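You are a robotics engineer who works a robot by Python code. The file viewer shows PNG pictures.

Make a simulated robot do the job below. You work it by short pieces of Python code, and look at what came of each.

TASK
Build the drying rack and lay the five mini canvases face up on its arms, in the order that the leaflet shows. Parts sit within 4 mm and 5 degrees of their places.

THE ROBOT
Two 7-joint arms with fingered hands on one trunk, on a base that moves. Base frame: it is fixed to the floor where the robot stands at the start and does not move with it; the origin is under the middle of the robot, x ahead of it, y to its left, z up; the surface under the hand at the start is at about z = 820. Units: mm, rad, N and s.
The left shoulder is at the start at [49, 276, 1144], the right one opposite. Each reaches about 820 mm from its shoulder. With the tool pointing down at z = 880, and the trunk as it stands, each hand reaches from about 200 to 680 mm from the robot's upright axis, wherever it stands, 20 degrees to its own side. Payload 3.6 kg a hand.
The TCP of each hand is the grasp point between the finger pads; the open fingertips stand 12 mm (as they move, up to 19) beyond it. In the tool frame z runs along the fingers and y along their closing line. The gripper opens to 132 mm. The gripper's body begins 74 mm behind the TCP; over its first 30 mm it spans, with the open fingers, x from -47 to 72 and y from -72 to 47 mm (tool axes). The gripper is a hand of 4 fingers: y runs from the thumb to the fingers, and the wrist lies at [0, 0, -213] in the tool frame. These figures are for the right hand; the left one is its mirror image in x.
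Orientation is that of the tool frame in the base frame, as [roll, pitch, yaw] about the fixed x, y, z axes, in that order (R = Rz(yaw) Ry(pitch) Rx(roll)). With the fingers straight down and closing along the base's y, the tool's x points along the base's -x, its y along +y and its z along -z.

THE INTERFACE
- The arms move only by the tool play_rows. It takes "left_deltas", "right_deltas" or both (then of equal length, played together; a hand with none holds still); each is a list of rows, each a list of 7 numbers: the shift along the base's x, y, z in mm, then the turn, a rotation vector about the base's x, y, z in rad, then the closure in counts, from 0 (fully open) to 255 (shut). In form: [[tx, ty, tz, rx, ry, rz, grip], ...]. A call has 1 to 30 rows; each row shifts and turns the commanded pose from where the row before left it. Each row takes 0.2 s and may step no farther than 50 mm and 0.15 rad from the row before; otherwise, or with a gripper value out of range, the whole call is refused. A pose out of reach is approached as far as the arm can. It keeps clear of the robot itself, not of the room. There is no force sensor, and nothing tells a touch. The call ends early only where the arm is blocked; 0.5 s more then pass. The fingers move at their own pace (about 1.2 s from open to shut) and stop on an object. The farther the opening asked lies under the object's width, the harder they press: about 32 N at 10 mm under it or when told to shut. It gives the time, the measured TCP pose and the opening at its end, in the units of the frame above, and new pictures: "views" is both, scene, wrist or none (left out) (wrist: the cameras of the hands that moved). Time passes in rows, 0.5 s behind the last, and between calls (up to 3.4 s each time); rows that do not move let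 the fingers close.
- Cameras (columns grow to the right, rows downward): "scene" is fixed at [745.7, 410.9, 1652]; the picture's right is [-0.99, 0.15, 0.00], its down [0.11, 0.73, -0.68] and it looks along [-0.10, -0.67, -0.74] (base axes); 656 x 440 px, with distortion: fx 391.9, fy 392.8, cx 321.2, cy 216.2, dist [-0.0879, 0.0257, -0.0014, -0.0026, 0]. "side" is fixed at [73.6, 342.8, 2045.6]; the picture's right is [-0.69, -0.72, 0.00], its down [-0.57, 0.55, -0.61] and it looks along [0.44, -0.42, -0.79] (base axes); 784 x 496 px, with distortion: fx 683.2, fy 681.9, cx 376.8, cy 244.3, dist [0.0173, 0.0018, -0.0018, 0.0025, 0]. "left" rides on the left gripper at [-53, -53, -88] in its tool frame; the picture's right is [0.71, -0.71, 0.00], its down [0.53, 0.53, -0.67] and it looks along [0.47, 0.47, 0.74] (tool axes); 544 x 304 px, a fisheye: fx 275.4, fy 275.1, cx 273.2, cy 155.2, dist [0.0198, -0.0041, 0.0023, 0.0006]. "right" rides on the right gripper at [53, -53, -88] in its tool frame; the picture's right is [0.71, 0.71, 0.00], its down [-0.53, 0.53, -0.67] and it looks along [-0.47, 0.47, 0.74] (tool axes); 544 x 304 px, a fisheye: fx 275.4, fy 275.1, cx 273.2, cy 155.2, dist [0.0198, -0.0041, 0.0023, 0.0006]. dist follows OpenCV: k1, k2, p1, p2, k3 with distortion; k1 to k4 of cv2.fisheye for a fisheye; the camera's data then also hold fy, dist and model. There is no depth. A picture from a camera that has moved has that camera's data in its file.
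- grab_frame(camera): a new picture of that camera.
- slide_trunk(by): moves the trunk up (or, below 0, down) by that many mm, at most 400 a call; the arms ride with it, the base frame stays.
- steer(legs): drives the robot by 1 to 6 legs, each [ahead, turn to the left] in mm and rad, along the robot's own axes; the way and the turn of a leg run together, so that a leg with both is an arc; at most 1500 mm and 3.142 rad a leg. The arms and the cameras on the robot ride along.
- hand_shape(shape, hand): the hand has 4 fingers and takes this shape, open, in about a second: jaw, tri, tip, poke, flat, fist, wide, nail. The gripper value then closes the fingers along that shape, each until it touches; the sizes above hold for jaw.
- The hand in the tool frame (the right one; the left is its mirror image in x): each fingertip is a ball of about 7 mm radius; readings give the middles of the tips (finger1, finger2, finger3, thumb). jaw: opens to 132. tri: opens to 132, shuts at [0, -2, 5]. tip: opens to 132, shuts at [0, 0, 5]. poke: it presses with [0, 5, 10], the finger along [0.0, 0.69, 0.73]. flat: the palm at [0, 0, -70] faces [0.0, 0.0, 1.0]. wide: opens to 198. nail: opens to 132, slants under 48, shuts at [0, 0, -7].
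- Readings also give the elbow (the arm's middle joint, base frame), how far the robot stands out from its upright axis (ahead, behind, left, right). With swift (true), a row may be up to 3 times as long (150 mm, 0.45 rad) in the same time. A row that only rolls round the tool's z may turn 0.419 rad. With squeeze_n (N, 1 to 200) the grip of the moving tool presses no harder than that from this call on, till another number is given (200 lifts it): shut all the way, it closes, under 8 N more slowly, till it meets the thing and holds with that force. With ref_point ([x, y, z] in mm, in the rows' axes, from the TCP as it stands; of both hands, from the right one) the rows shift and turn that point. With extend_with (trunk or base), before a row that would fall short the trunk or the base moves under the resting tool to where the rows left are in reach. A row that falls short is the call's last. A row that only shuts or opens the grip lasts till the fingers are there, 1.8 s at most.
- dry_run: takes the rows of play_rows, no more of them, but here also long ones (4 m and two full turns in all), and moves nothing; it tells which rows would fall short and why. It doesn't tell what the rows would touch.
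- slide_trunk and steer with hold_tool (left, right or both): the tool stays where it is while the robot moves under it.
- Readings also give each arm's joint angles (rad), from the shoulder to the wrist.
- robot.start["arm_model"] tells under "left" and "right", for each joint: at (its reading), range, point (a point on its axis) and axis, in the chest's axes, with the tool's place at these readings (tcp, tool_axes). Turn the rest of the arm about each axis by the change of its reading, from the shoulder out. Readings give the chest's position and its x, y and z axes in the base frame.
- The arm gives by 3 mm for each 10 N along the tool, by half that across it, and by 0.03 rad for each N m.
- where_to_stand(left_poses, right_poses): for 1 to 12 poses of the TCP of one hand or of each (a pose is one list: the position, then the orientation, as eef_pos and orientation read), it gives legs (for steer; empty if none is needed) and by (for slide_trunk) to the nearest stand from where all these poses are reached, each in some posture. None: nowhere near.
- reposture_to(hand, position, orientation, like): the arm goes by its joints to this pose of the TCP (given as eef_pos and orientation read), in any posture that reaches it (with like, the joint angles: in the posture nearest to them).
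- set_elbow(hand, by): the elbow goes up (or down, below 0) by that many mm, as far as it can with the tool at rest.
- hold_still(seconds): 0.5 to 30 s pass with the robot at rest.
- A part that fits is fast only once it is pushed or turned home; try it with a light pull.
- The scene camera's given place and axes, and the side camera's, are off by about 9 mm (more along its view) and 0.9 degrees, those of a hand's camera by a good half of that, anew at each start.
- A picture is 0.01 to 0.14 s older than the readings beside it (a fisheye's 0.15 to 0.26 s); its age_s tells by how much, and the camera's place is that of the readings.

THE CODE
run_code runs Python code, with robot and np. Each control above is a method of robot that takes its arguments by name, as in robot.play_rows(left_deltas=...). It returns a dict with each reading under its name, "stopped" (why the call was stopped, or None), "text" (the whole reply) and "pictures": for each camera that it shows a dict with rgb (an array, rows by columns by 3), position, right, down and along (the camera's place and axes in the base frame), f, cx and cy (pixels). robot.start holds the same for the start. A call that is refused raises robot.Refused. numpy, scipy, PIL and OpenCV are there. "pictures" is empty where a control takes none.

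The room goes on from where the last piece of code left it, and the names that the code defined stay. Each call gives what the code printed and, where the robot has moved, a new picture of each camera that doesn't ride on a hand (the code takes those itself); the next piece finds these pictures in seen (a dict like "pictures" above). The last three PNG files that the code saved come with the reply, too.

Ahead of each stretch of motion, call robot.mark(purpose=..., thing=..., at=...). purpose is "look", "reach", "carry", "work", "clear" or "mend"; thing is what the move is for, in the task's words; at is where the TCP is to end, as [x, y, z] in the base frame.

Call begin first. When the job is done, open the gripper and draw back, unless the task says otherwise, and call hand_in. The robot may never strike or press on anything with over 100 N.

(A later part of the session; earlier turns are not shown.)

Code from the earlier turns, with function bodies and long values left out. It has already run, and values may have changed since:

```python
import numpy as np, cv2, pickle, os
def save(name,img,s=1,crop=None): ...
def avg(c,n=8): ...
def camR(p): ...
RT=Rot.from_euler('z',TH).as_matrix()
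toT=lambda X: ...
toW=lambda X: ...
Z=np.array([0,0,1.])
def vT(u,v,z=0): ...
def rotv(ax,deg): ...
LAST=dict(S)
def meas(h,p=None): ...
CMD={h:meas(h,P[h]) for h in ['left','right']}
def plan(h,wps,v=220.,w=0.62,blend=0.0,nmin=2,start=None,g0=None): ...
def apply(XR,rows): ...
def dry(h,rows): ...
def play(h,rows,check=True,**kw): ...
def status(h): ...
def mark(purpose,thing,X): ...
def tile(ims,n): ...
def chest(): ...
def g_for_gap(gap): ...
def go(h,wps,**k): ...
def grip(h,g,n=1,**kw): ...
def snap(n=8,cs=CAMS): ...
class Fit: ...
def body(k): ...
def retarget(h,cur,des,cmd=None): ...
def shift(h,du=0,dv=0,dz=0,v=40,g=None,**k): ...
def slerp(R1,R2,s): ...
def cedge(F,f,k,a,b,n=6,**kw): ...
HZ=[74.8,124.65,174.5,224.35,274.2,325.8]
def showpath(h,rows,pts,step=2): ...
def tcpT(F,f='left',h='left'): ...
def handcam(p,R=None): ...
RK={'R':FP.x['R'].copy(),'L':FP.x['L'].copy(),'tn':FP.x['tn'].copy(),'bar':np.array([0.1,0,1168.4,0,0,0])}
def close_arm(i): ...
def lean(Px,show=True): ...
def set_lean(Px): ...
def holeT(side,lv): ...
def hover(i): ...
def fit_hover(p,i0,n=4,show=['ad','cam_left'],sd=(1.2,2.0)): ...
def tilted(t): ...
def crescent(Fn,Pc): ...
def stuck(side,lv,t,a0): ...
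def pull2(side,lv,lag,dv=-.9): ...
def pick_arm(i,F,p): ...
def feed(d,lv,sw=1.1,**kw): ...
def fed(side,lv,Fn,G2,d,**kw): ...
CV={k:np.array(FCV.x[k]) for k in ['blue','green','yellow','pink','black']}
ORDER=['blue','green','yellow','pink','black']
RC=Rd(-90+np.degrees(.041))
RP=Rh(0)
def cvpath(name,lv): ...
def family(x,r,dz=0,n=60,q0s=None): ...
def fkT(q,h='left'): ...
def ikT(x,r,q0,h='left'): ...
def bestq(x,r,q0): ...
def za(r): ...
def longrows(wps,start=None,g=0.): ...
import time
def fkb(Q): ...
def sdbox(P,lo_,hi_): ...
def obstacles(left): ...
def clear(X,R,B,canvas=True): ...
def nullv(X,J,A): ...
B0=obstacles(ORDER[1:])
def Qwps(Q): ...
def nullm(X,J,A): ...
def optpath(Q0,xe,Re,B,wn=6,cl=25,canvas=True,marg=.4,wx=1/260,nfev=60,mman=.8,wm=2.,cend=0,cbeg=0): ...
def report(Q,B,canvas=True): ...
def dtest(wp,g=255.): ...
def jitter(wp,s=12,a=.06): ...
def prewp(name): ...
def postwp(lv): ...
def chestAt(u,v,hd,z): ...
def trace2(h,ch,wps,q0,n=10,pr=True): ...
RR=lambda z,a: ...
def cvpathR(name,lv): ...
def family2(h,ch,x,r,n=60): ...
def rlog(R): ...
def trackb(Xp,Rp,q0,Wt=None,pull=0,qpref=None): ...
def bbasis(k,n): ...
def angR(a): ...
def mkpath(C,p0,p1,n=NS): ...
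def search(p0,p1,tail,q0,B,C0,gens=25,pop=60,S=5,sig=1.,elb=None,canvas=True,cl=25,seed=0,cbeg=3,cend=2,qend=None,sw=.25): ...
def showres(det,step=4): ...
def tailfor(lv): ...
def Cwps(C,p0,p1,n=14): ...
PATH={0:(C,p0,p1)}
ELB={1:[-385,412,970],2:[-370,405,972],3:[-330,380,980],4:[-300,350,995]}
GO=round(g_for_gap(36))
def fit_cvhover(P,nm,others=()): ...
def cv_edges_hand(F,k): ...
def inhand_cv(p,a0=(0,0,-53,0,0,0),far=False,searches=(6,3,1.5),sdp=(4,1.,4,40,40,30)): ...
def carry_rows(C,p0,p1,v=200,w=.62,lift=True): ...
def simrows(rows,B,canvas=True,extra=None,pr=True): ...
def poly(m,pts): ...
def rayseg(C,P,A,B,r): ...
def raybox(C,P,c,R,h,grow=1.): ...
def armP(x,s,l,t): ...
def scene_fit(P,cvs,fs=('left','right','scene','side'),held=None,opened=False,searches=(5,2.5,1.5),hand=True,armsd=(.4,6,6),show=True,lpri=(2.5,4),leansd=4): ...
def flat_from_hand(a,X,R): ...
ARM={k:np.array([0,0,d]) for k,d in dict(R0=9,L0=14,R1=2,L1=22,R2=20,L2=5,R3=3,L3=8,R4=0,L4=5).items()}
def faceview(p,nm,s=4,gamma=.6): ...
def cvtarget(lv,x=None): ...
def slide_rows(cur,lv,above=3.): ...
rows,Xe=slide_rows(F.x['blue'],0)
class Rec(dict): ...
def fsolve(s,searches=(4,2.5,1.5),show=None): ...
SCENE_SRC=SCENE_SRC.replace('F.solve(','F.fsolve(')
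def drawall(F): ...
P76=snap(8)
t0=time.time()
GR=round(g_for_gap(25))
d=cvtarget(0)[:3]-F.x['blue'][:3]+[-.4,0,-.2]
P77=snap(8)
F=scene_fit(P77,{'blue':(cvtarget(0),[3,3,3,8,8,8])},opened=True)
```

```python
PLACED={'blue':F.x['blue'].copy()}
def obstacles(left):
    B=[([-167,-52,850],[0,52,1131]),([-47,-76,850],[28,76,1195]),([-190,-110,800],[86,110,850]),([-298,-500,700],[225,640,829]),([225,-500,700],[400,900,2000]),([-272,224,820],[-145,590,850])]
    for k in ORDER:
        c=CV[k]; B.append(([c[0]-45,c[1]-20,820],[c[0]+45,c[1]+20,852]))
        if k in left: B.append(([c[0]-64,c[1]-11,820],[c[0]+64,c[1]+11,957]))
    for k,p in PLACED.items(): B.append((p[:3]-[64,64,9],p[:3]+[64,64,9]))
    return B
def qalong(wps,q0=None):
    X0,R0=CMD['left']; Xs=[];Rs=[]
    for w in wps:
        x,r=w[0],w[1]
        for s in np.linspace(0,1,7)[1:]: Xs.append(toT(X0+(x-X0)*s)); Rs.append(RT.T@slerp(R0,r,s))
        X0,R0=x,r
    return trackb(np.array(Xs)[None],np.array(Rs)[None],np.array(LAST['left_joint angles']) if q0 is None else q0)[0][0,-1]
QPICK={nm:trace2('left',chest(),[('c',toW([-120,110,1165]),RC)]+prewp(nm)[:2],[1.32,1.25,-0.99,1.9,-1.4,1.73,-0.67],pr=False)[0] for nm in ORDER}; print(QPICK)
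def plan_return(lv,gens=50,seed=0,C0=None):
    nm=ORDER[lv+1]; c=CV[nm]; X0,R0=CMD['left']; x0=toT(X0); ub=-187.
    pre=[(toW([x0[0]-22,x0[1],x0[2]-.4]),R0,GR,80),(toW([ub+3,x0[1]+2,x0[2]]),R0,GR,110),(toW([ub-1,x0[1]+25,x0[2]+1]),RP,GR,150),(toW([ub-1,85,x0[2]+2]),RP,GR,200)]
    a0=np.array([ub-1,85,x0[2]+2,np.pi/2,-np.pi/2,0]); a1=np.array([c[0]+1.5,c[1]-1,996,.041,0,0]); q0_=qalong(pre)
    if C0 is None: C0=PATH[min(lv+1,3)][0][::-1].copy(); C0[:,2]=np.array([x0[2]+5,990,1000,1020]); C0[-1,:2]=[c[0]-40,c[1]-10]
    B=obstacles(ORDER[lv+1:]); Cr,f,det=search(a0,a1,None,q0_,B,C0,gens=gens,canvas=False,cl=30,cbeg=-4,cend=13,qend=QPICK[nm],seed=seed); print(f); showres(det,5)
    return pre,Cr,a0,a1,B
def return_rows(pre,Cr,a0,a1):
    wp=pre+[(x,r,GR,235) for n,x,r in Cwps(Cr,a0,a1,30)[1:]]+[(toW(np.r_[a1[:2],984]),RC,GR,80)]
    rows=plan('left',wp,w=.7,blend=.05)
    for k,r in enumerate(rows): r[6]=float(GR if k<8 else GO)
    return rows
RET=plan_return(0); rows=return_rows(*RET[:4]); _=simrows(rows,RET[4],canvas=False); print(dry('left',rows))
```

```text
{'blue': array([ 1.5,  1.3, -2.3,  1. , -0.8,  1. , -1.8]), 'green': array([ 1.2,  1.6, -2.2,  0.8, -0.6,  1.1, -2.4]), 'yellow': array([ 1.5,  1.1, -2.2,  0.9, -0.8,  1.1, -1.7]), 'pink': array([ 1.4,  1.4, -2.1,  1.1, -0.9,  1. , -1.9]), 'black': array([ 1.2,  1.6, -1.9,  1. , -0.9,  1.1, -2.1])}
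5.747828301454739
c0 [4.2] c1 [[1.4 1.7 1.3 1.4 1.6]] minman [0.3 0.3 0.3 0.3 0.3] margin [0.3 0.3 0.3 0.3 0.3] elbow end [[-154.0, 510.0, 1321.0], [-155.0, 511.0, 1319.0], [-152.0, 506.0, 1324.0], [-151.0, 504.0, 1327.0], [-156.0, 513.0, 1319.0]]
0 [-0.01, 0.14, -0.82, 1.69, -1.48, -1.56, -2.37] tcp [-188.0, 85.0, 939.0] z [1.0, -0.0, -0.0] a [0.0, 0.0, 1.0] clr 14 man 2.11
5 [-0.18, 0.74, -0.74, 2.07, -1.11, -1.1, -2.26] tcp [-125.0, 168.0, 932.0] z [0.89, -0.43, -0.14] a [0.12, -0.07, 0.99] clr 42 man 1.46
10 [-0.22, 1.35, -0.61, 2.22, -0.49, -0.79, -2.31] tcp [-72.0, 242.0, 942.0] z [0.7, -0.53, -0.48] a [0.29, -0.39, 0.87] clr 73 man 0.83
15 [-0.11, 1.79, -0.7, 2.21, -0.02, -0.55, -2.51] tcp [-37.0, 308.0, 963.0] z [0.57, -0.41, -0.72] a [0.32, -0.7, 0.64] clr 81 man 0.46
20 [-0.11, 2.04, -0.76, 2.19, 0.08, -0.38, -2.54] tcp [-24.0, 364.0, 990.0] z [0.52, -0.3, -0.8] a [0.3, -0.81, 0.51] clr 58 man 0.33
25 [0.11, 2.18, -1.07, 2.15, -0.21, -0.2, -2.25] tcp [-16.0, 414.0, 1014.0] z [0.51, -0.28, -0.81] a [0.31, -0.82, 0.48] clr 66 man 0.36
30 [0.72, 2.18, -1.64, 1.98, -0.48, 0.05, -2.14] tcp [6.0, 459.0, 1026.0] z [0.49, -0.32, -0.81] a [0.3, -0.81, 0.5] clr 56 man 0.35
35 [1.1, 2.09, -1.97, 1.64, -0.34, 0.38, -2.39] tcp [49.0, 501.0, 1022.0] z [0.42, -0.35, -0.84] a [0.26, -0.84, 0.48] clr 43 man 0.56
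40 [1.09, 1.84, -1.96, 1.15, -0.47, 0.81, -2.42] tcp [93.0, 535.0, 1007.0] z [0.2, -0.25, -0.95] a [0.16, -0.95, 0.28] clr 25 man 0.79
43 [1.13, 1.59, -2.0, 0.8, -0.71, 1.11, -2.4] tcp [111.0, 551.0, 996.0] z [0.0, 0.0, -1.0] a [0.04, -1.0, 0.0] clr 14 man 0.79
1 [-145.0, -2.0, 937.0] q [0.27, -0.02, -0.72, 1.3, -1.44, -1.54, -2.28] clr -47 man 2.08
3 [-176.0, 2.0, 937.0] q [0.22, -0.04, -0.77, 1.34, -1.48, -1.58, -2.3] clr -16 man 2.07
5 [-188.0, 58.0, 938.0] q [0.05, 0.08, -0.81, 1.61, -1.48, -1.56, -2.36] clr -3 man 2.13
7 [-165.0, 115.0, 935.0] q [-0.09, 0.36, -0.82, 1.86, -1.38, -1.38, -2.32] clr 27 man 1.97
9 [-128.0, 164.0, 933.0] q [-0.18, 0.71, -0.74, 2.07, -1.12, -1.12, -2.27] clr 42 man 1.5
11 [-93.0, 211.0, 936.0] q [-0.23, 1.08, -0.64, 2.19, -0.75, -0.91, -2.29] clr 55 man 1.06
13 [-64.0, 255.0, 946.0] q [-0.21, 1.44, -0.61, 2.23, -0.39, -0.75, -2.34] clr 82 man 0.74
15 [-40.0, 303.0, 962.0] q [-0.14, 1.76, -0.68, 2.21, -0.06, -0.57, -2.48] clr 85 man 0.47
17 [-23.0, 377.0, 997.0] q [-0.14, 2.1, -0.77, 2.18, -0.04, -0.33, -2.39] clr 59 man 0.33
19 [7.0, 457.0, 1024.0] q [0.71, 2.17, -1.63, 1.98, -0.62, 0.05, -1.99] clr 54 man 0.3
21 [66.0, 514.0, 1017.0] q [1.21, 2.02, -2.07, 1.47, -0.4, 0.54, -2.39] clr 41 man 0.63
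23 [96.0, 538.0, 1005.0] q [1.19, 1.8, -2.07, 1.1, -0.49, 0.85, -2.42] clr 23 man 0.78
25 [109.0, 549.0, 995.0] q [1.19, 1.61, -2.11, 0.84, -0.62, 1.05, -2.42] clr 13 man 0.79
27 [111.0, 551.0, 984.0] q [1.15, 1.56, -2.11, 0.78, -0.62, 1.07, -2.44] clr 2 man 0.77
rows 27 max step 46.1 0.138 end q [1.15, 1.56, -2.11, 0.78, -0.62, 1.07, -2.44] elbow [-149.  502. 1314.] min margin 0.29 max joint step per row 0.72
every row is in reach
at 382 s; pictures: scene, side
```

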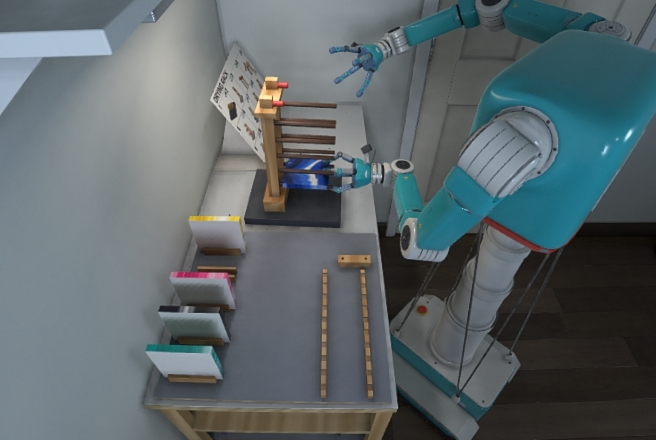

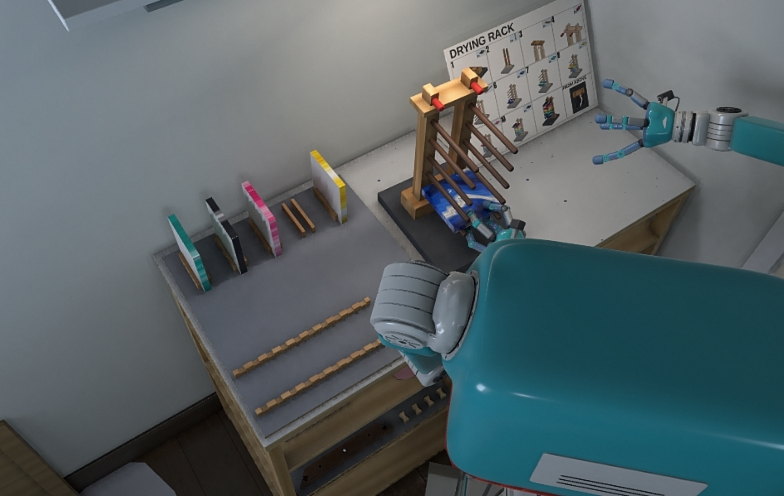

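```python
QPICK={'green':np.array([0.62,1.61,-1.18,0.85,-1.08,1.2,-2.28]),'yellow':np.array([1.05,1.11,-1.1,0.91,-1.59,1.41,-1.58]),'pink':np.array([0.8,1.47,-1.08,1.1,-1.4,1.28,-1.8]),'black':np.array([0.69,1.58,-1.12,1.04,-1.26,1.22,-2.0])}
def retime(wp,qd=1.25):
    X0,R0=CMD['left']; Xs=[];Rs=[]; L=[]
    for w in wp:
        for s in (.34,.67,1): Xs.append(toT(X0+(w[0]-X0)*s)); Rs.append(RT.T@slerp(R0,w[1],s))
        L.append(np.linalg.norm(w[0]-X0)); X0,R0=w[0],w[1]
    q0=np.array(LAST['left_joint angles']); Qq=np.r_[q0[None],trackb(np.array(Xs)[None],np.array(Rs)[None],q0)[0][0,2::3]]; dq=np.abs(np.diff(Qq,axis=0)).max(1); dq[0]=0
    return [(w[0],w[1],w[2],min(w[3],max(l,1e-3)/max(d/qd,1e-6))) for w,l,d in zip(wp,L,dq)]
def return_rows(pre,Cr,a0,a1):
    wp=pre+[(x,r,GR,235) for n,x,r in Cwps(Cr,a0,a1,30)[1:]]+[(toW(np.r_[a1[:2],984]),RC,GR,80)]
    rows=plan('left',retime(wp),w=.7,blend=.05)
    for k,r in enumerate(rows): r[6]=float(GR if k<8 else GO)
    return rows
RET=plan_return(0,gens=70); rows=return_rows(*RET[:4]); _=simrows(rows,RET[4],canvas=False); print(dry('left',rows))
```

```text
5.265137186672245
c0 [4.] c1 [[1.2 1.3 1.2 1.2 1.3]] minman [0.3 0.3 0.3 0.3 0.3] margin [0.3 0.3 0.3 0.3 0.3] elbow end [[-168.0, 536.0, 1288.0], [-167.0, 534.0, 1291.0], [-166.0, 532.0, 1295.0], [-168.0, 536.0, 1290.0], [-170.0, 539.0, 1282.0]]
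0 [-0.01, 0.14, -0.82, 1.69, -1.48, -1.56, -2.37] tcp [-188.0, 85.0, 939.0] z [1.0, -0.0, -0.0] a [0.0, 0.0, 1.0] clr 14 man 2.11
5 [-0.18, 0.7, -0.75, 2.1, -1.13, -1.13, -2.32] tcp [-134.0, 157.0, 945.0] z [0.9, -0.42, -0.12] a [0.09, -0.08, 0.99] clr 54 man 1.46
10 [-0.25, 1.2, -0.62, 2.22, -0.73, -0.85, -2.3] tcp [-86.0, 221.0, 951.0] z [0.75, -0.57, -0.34] a [0.17, -0.33, 0.93] clr 71 man 0.93
15 [-0.26, 1.6, -0.59, 2.22, -0.45, -0.68, -2.34] tcp [-50.0, 278.0, 964.0] z [0.66, -0.52, -0.54] a [0.18, -0.59, 0.79] clr 95 man 0.59
20 [-0.27, 1.91, -0.61, 2.22, -0.26, -0.55, -2.33] tcp [-28.0, 330.0, 984.0] z [0.61, -0.41, -0.68] a [0.2, -0.75, 0.63] clr 69 man 0.36
25 [-0.26, 2.14, -0.69, 2.15, -0.25, -0.33, -2.19] tcp [-11.0, 379.0, 1006.0] z [0.54, -0.31, -0.78] a [0.25, -0.83, 0.51] clr 54 man 0.34
30 [0.04, 2.16, -0.97, 1.96, -0.42, 0.05, -2.13] tcp [12.0, 427.0, 1018.0] z [0.43, -0.3, -0.85] a [0.23, -0.87, 0.43] clr 52 man 0.33
35 [0.29, 2.03, -1.15, 1.59, -0.41, 0.52, -2.37] tcp [47.0, 475.0, 1018.0] z [0.27, -0.33, -0.9] a [0.12, -0.92, 0.37] clr 36 man 0.66
40 [0.39, 1.79, -1.05, 1.11, -0.79, 1.0, -2.33] tcp [88.0, 523.0, 1006.0] z [0.1, -0.21, -0.97] a [0.03, -0.98, 0.21] clr 28 man 0.88
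43 [0.61, 1.59, -1.09, 0.8, -1.15, 1.26, -2.28] tcp [111.0, 551.0, 996.0] z [0.0, 0.0, -1.0] a [0.04, -1.0, 0.0] clr 14 man 0.83
1 [-145.0, -2.0, 937.0] q [0.27, -0.02, -0.72, 1.3, -1.44, -1.54, -2.28] clr -47 man 2.08
3 [-175.0, 2.0, 937.0] q [0.22, -0.04, -0.77, 1.34, -1.48, -1.58, -2.3] clr -17 man 2.07
5 [-188.0, 55.0, 938.0] q [0.06, 0.07, -0.81, 1.59, -1.48, -1.56, -2.36] clr -4 man 2.13
7 [-170.0, 110.0, 941.0] q [-0.08, 0.33, -0.82, 1.87, -1.38, -1.4, -2.36] clr 24 man 1.96
9 [-136.0, 155.0, 945.0] q [-0.17, 0.68, -0.75, 2.09, -1.14, -1.15, -2.33] clr 55 man 1.49
11 [-99.0, 203.0, 949.0] q [-0.24, 1.06, -0.65, 2.2, -0.84, -0.92, -2.32] clr 64 man 1.06
13 [-65.0, 251.0, 957.0] q [-0.26, 1.42, -0.59, 2.23, -0.57, -0.75, -2.33] clr 88 man 0.74
15 [-37.0, 308.0, 975.0] q [-0.28, 1.78, -0.58, 2.22, -0.33, -0.61, -2.34] clr 85 man 0.44
17 [-10.0, 380.0, 1005.0] q [-0.28, 2.15, -0.67, 2.14, -0.32, -0.31, -2.13] clr 53 man 0.34
19 [21.0, 440.0, 1019.0] q [0.26, 2.12, -1.15, 1.88, -0.53, 0.18, -2.1] clr 45 man 0.36
21 [59.0, 489.0, 1015.0] q [0.4, 1.97, -1.22, 1.46, -0.51, 0.66, -2.35] clr 34 man 0.79
23 [95.0, 532.0, 1003.0] q [0.53, 1.74, -1.15, 1.03, -0.88, 1.07, -2.31] clr 22 man 0.91
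25 [111.0, 551.0, 987.0] q [0.65, 1.58, -1.19, 0.79, -1.1, 1.22, -2.29] clr 5 man 0.82
rows 26 max step 43.0 0.136 end q [0.65, 1.57, -1.19, 0.78, -1.1, 1.22, -2.3] elbow [-164.  530. 1283.] min margin 0.28 max joint step per row 0.36
every row is in reach
at 382 s; pictures: scene, side
```

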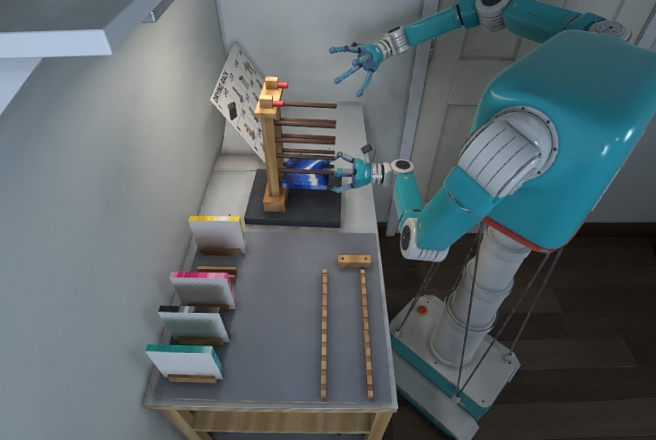

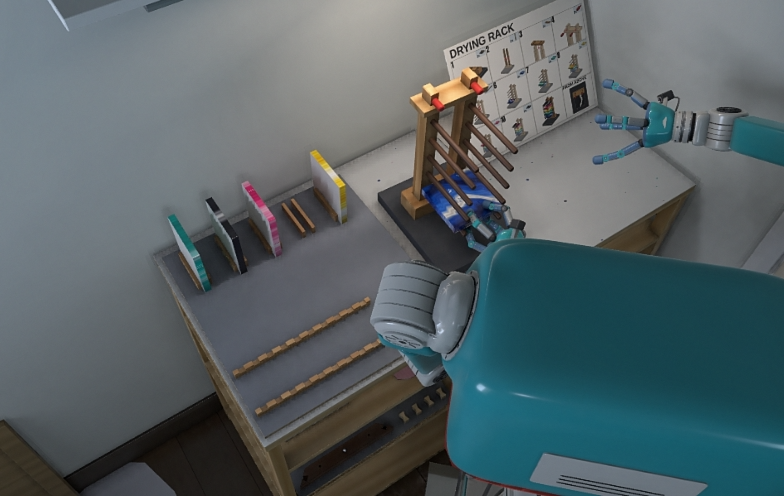

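```python
mark('reach','green canvas',toW(np.r_[CV['green'][:2],947.5])); play('left',rows); status('left')
P78=snap(8); F=scene_fit(P78,{'blue':(PLACED['blue'],[3,3,3,8,8,8])},fs=('right','scene','side'),opened=True)
F=fit_cvhover(P78,'green'); save('b.png',P78['left']['rgb'],2)
```

```text
t=388.1 left cmd [111.2 551.2 984. ] meas-cmd [-3.6  0.5 -0.5] mrad [-4.7  3.1 -1.7] w 58.2 q [0.6, 1.59, -1.14, 0.81, -1.1, 1.22, -2.29] elbow [-166.5  536.7 1288.8]
  L [0.67, 44.97, 849.82, 0.47, -13.85, -0.77] sd [0.31, 0.25, 0.14, 1.44, 1.85, 3.49]
  R [0.46, -45.01, 849.99, 0.94, -13.58, -0.7] sd [0.31, 0.26, 0.13, 1.45, 1.81, 3.37]
  blue [-88.5, 0.88, 935.68, -1.45, -33.3, -4.72] sd [0.35, 0.37, 0.28, 3.09, 3.7, 4.05]
  blue_d [63.4, 63.4, 7.45] sd [0.11, 0.12, 0.08]
  cam_right [0.38, -0.68, -0.24, -0.43, 0.55, 2.04] sd [0.74, 0.78, 0.57, 1.89, 1.75, 1.71]
  green [109.73, 552.32, 891.98, -2.45, -0.37, 41.12] sd [0.49, 0.49, 0.3, 3.85, 0.98, 3.07]
  dim [63.36, 7.56, 63.42] sd [0.14, 0.07, 0.15]
  cam_left [1.7, -2.28, -0.68, 0.15, -1.14, -0.68] sd [0.79, 0.77, 0.67, 3.47, 2.95, 2.67]
tcp from the top edge centre [-3.1 -2.8 27.1] rot [-2.2  1.  -2.1] tcp [106.7 549.7 982.5]
at 388 s; pictures: scene, side, a.png, b.png
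```

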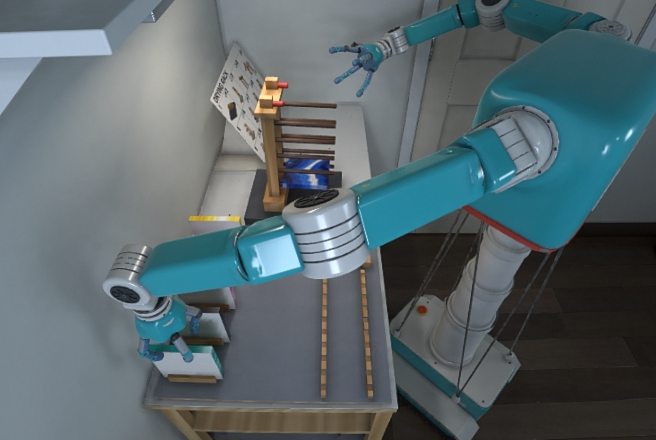

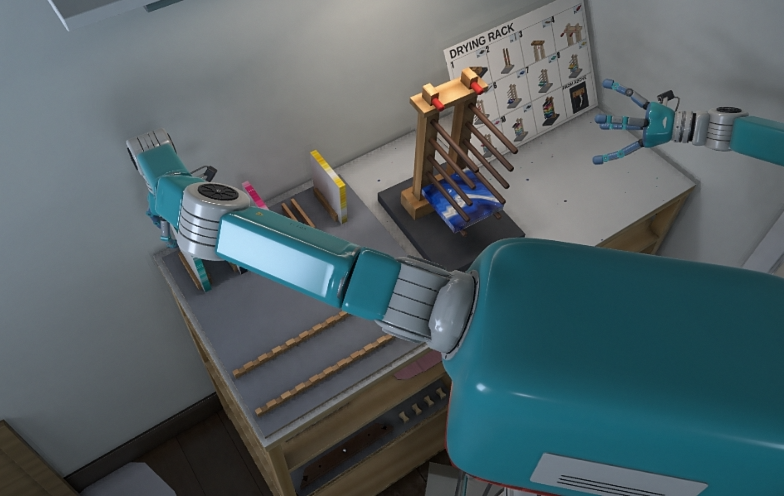

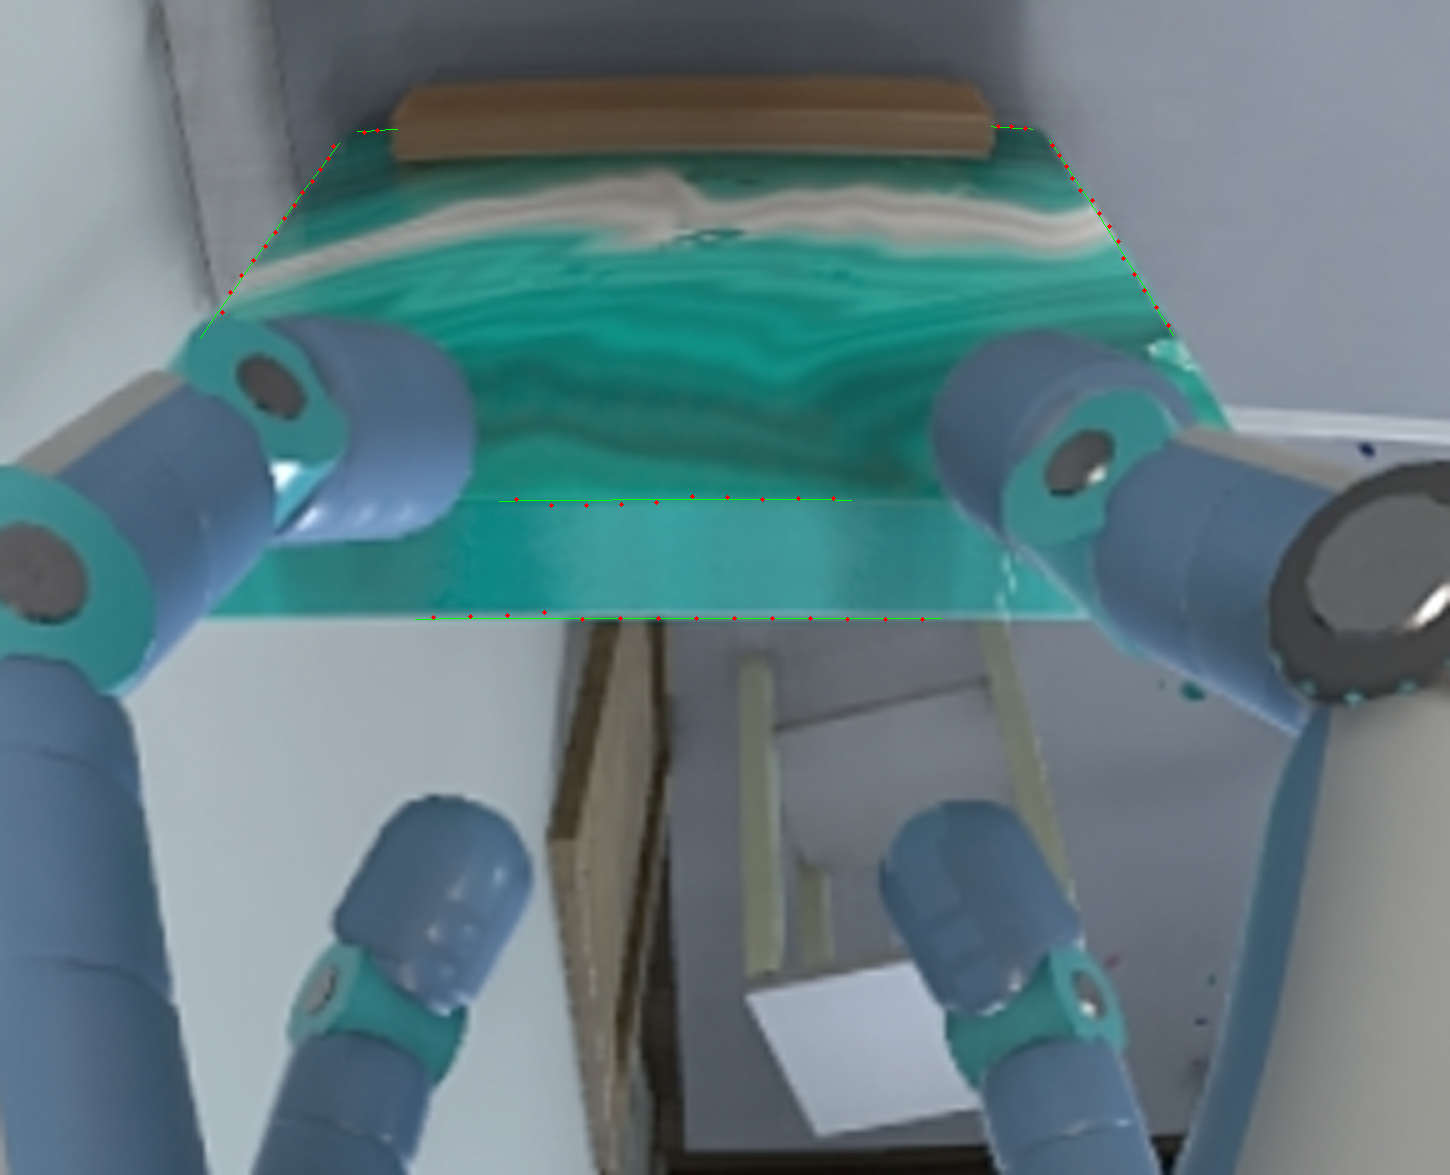

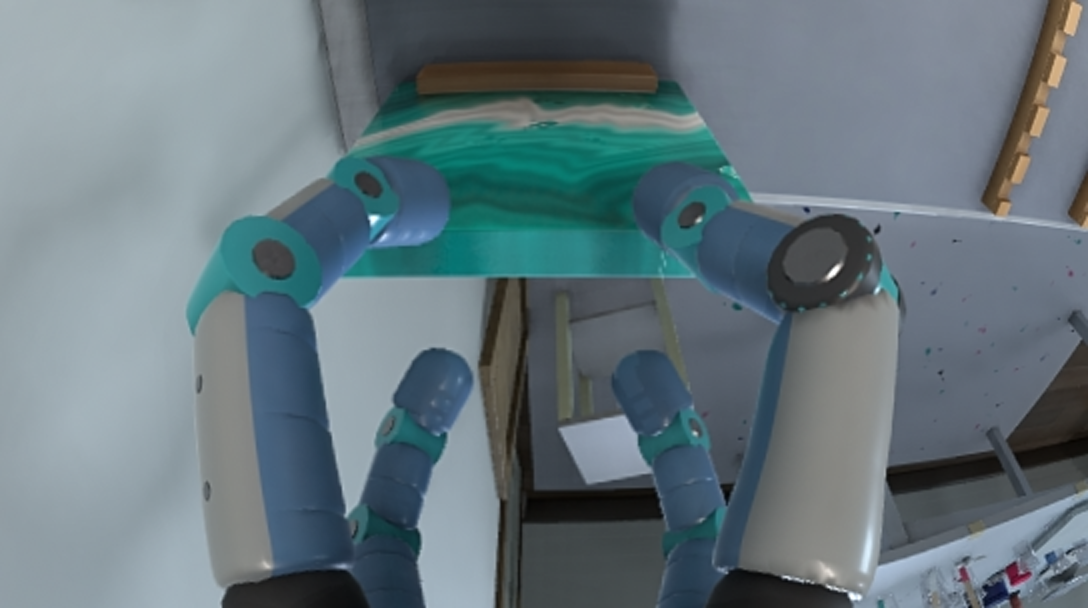

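```python
def take(nm,F):
    d=np.array([0,0,-8.5])-F.rel; d[:2]=rotv([0,0,1],np.degrees(.041))[:2,:2]@d[:2]; X,R=CMD['left']; mark('reach',nm+' canvas',X+vT(*d))
    go('left',[(X+vT(d[0],d[1],d[2]*.55),R,None,80),(X+vT(*d),R,None,70)]); status('left')
    grip('left',255,n=1,squeeze_n=14); status('left'); print(LAST['left_fingertips']); P=avg('left',4); P=avg('left',6)
    G=Fit({'left':handcam(P)},{'cv':((0,.5,-54.5,0,0,0),(3,.7,3,30,30,20)),'dim':([63.3,6.2,63.3],[.2,.4,.2])},campri={'left':(.01,.01)}); cv_edges_hand(G,'cv')
    for s in(-1,1): cedge(G,'left','cv',(s*.85,-1,-1),(s*.97,-1,-1),n=3)
    G.fsolve(searches=(6,3,1.5),show=['cv','dim']); print('  top edge centre',body('cv')(G.x,(0,0,63.4)).round(2)); save('a.png',G.draw('left',(110,30,440,200),5)); return G
def carry_rows(C,p0,p1,v=210,w=.65):
    X0,R0=CMD['left']; x0=toT(X0); a0=np.r_[x0[:2]+[-1,0],p0[2:]]
    wps=Cwps(C,a0,p1,30); wp=[(wps[0][1],R0,255,110)]+[(x,r,255,v if i<26 else 120) for i,(n,x,r) in enumerate(wps[1:])]
    return plan('left',retime(wp),w=w,blend=.05)
def plan_carry(lv,gens=50,seed=0,C0=None,elb=None):
    x0=toT(CMD['left'][0]); a0=np.array([x0[0]-1,x0[1],987,.041,0,0]); a1=np.array([-184,130,cvtarget(lv)[2]+10.5,np.pi/2,-np.pi/2,0]); B=obstacles(ORDER[lv+1:])
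    q0_=qalong([(toW(a0[:3]),RC)]); Cl,f,det=search(a0,a1,tailfor(lv),q0_,B,PATH[lv][0] if C0 is None else C0,gens=gens,sig=.6,elb=np.array(ELB[lv] if elb is None else elb),seed=seed,cbeg=5,cend=6); print(f); showres(det,11)
    rows=carry_rows(Cl,a0,a1); simrows(rows,B); print(dry('left',rows))
    if len(rows)<=40: print('with the slide-in:',dtest([(0,)+apply(CMD['left'],rows[:i]) for i in list(range(2,len(rows),2))+[len(rows)]]+postwp(lv)[1:]))
    return rows,Cl,a0,a1
G=take('green',F)
CR=plan_carry(1)
```

```text
t=389.5 left cmd [114.2 554.1 948.4] meas-cmd [-2.5 -0.   0.1] mrad [-5.4  2.8 -2.3] w 58.2 q [0.58, 1.49, -1.14, 0.69, -1.1, 1.19, -2.35] elbow [-160.5  521.  1259.4]
t=391.4 left cmd [114.2 554.1 948.4] meas-cmd [-2.4  0.1  0.1] mrad [-5.2  3.  -2.3] w 23.1 q [0.58, 1.49, -1.14, 0.69, -1.1, 1.19, -2.35] elbow [-160.5  521.  1259.4]
[[-19.1, 0.6, 3.5], [0.3, 14.9, 4.5], [15.6, -0.7, 4.9], [0.2, -18.9, 5.0]]
  cv [-0.9, -0.31, -56.21, 6.62, -0.39, 2.46] sd [0.13, 0.24, 0.36, 1.71, 1.78, 2.27]
  dim [63.26, 7.21, 63.38] sd [0.17, 0.07, 0.18]
  top edge centre [-0.9 -0.7  7.2]
6.476805709211005
c0 [4.4] c1 [[1.6 1.9 2.3 2.2 2.4]] minman [0.3 0.3 0.4 0.3 0.3] margin [0.2 0.2 0.2 0.2 0.2] elbow end [[-385.0, 419.0, 974.0], [-344.0, 414.0, 982.0], [-334.0, 413.0, 985.0], [-434.0, 417.0, 970.0], [-433.0, 417.0, 970.0]]
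0 [0.62, 1.56, -1.14, 0.76, -1.12, 1.24, -2.31] tcp [113.0, 554.0, 987.0] z [0.0, 0.0, -1.0] a [0.04, -1.0, 0.0] clr 6 man 0.79
11 [0.24, 2.2, -1.27, 1.9, -0.66, 0.38, -1.98] tcp [-44.0, 510.0, 1004.0] z [0.18, -0.16, -0.97] a [0.31, -0.93, 0.21] clr 29 man 0.6
22 [-0.41, 2.25, -0.76, 2.28, -0.58, -0.37, -1.7] tcp [-87.0, 413.0, 980.0] z [0.42, -0.27, -0.87] a [0.45, -0.77, 0.45] clr 25 man 0.37
33 [-0.36, 1.54, -0.77, 2.3, -1.04, -0.91, -1.75] tcp [-117.0, 282.0, 969.0] z [0.69, -0.64, -0.35] a [0.22, -0.27, 0.94] clr 47 man 0.74
43 [-0.05, 0.3, -0.86, 2.01, -1.42, -1.63, -2.54] tcp [-184.0, 130.0, 997.0] z [1.0, -0.0, -0.0] a [0.0, 0.0, 1.0] clr 7 man 1.77
1 [114.0, 554.0, 954.0] q [0.6, 1.48, -1.15, 0.68, -1.11, 1.2, -2.34] clr -20 man 0.73
3 [102.0, 554.0, 987.0] q [0.57, 1.62, -1.13, 0.86, -1.08, 1.2, -2.3] clr 7 man 0.87
5 [38.0, 546.0, 1001.0] q [0.36, 1.91, -1.15, 1.33, -0.83, 0.92, -2.25] clr 21 man 0.96
7 [-25.0, 522.0, 1005.0] q [0.28, 2.14, -1.26, 1.76, -0.66, 0.53, -2.09] clr 33 man 0.74
9 [-66.0, 489.0, 1000.0] q [0.07, 2.26, -1.17, 2.08, -0.74, 0.14, -1.74] clr 27 man 0.4
11 [-86.0, 433.0, 986.0] q [-0.36, 2.29, -0.83, 2.26, -0.62, -0.29, -1.65] clr 28 man 0.38
13 [-88.0, 371.0, 971.0] q [-0.37, 2.09, -0.76, 2.3, -0.68, -0.49, -1.7] clr 27 man 0.36
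15 [-97.0, 327.0, 967.0] q [-0.35, 1.87, -0.77, 2.3, -0.86, -0.68, -1.67] clr 51 man 0.49
17 [-113.0, 289.0, 968.0] q [-0.35, 1.61, -0.77, 2.31, -1.0, -0.87, -1.73] clr 49 man 0.69
19 [-132.0, 251.0, 973.0] q [-0.31, 1.29, -0.81, 2.28, -1.15, -1.06, -1.88] clr 50 man 0.97
21 [-154.0, 208.0, 980.0] q [-0.24, 0.94, -0.87, 2.22, -1.29, -1.26, -2.09] clr 27 man 1.31
23 [-172.0, 166.0, 988.0] q [-0.14, 0.6, -0.89, 2.13, -1.38, -1.46, -2.34] clr 15 man 1.61
25 [-183.0, 133.0, 996.0] q [-0.05, 0.34, -0.87, 2.03, -1.41, -1.62, -2.52] clr 8 man 1.77
rows 26 max step 36.1 0.128 end q [-0.04, 0.31, -0.86, 2.01, -1.41, -1.64, -2.53] elbow [-381.  418.  974.] min margin 0.2 max joint step per row 0.29
every row is in reach
with the slide-in: every row is in reach
at 391 s; pictures: scene, side, a.png
```

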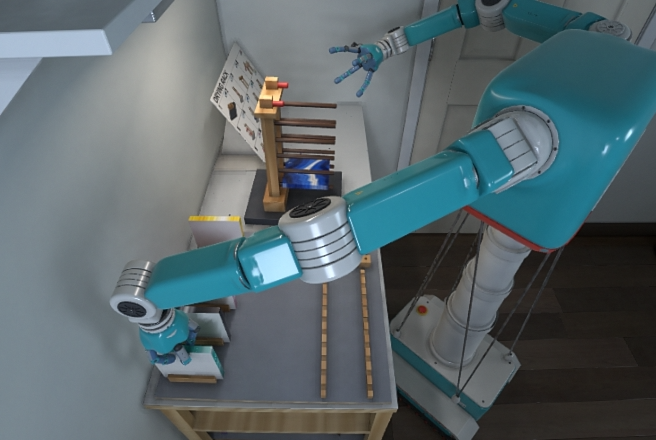

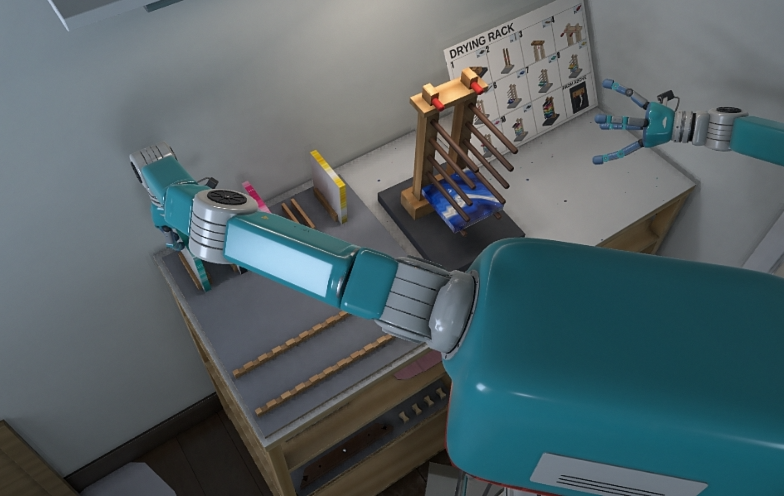

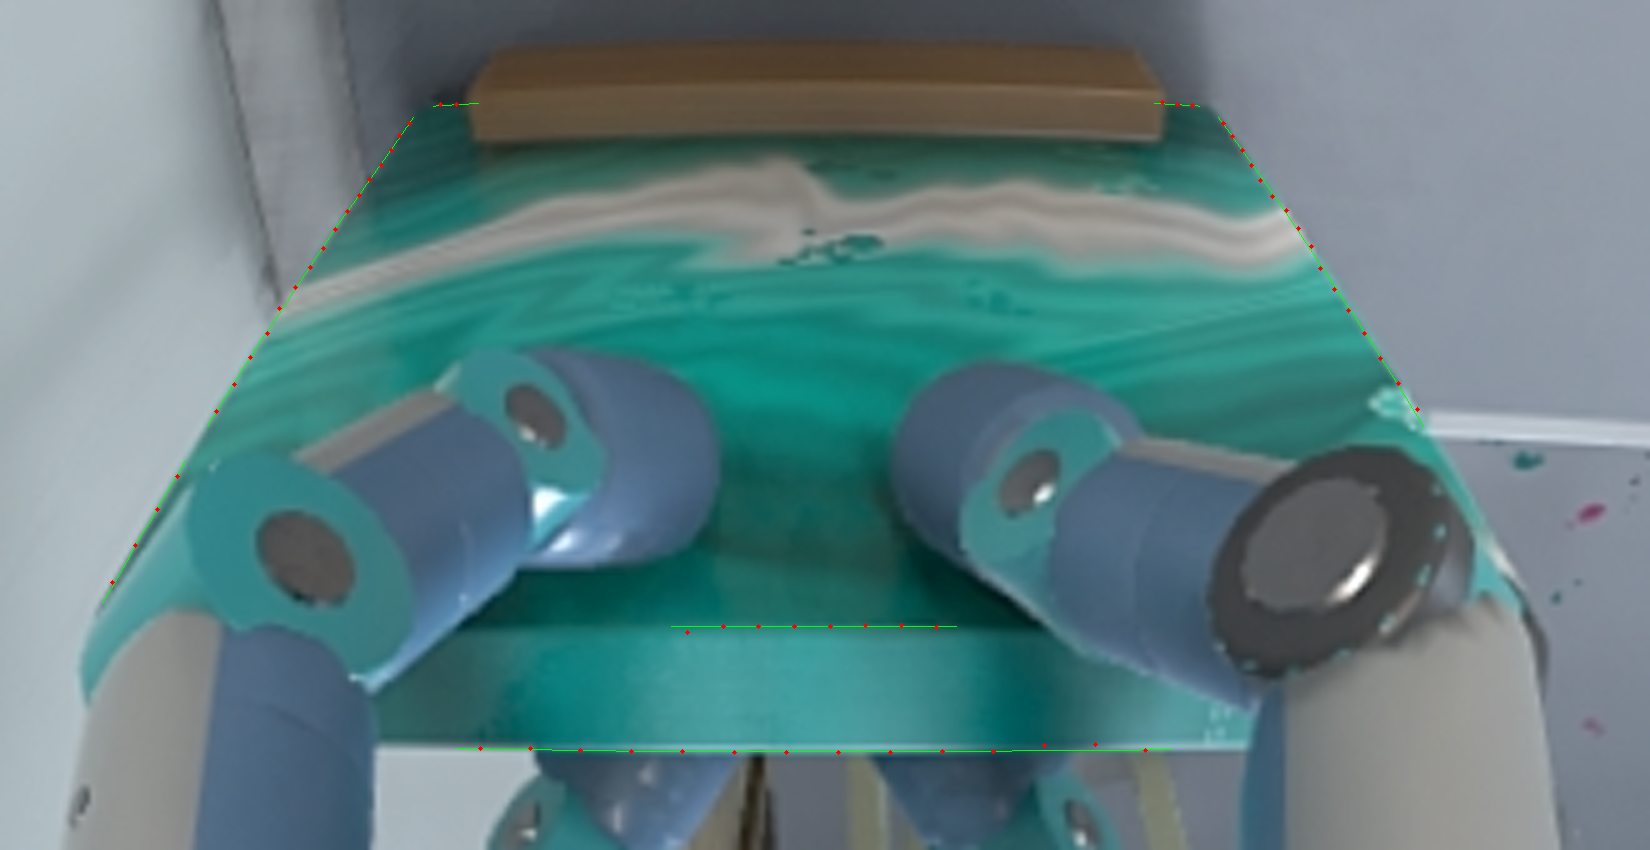

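```python
def do_carry(lv,rows,G,sq=18):
    nm=ORDER[lv]; mark('carry',nm+' canvas',toW(cvtarget(lv)[:3]+[-55,0,0])); play('left',rows,squeeze_n=sq); status('left'); print(LAST['left_fingertips'])
    P=snap(6); Xm,Rm=meas('left',P['left']); g0=flat_from_hand(G.x['cv'],Xm,Rm); print('guess',g0.round(1))
    cv={k:(p,[.6,.6,.5,4,4,5]) for k,p in PLACED.items()}; cv[nm]=(g0,[4,4,4,30,40,30])
    F=scene_fit(P,cv,held=nm,searches=(7,4,2,1.5)); print('tcp',tcpT(F)[0]); drawall(F); F.P=P; return F
F=do_carry(1,CR[0],G)
```

```text
t=397.1 left cmd [-184.   130.   996.7] meas-cmd [-3.1 -1.5 -0.6] mrad [-0.   0.1  4. ] w 22.7 q [-0.02, 0.32, -0.89, 2.01, -1.41, -1.69, -2.53] elbow [-374.2  415.   975.7]
[[-15.2, -0.3, 3.1], [0.6, 12.6, 4.0], [12.4, -0.1, 2.6], [0.0, -14.6, 3.2]]
guess [-130.9  127.8  996.4   -2.5    6.8    4.4]
  L [0.65, 44.96, 849.84, 0.46, -13.55, 0.72] sd [0.3, 0.24, 0.13, 1.39, 1.76, 3.17]
  R [0.45, -45.05, 849.98, 1.09, -13.53, -1.77] sd [0.29, 0.24, 0.13, 1.38, 1.69, 3.08]
  blue [-88.24, 1.22, 935.35, -2.5, -28.23, -0.7] sd [0.26, 0.27, 0.21, 2.17, 2.11, 2.75]
  blue_d [63.4, 63.37, 7.48] sd [0.1, 0.11, 0.07]
  green [-132.76, 128.29, 996.84, 5.04, -7.63, -13.34] sd [0.28, 0.27, 0.25, 2.17, 2.12, 1.88]
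  green_d [63.26, 63.38, 5.93] sd [0.15, 0.12, 0.06]
  cam_left [-0.67, -0.01, 0.34, -0.39, -1.85, 2.05] sd [0.45, 0.45, 0.38, 1.79, 1.65, 1.35]
  cam_right [-0.09, -0.44, -0.55, -0.68, 1.26, 2.06] sd [0.68, 0.76, 0.52, 1.78, 1.57, 1.49]
tcp [-186.6  129.6  995.5]
at 397 s; pictures: scene, side, a.png, b.png, c.png
```

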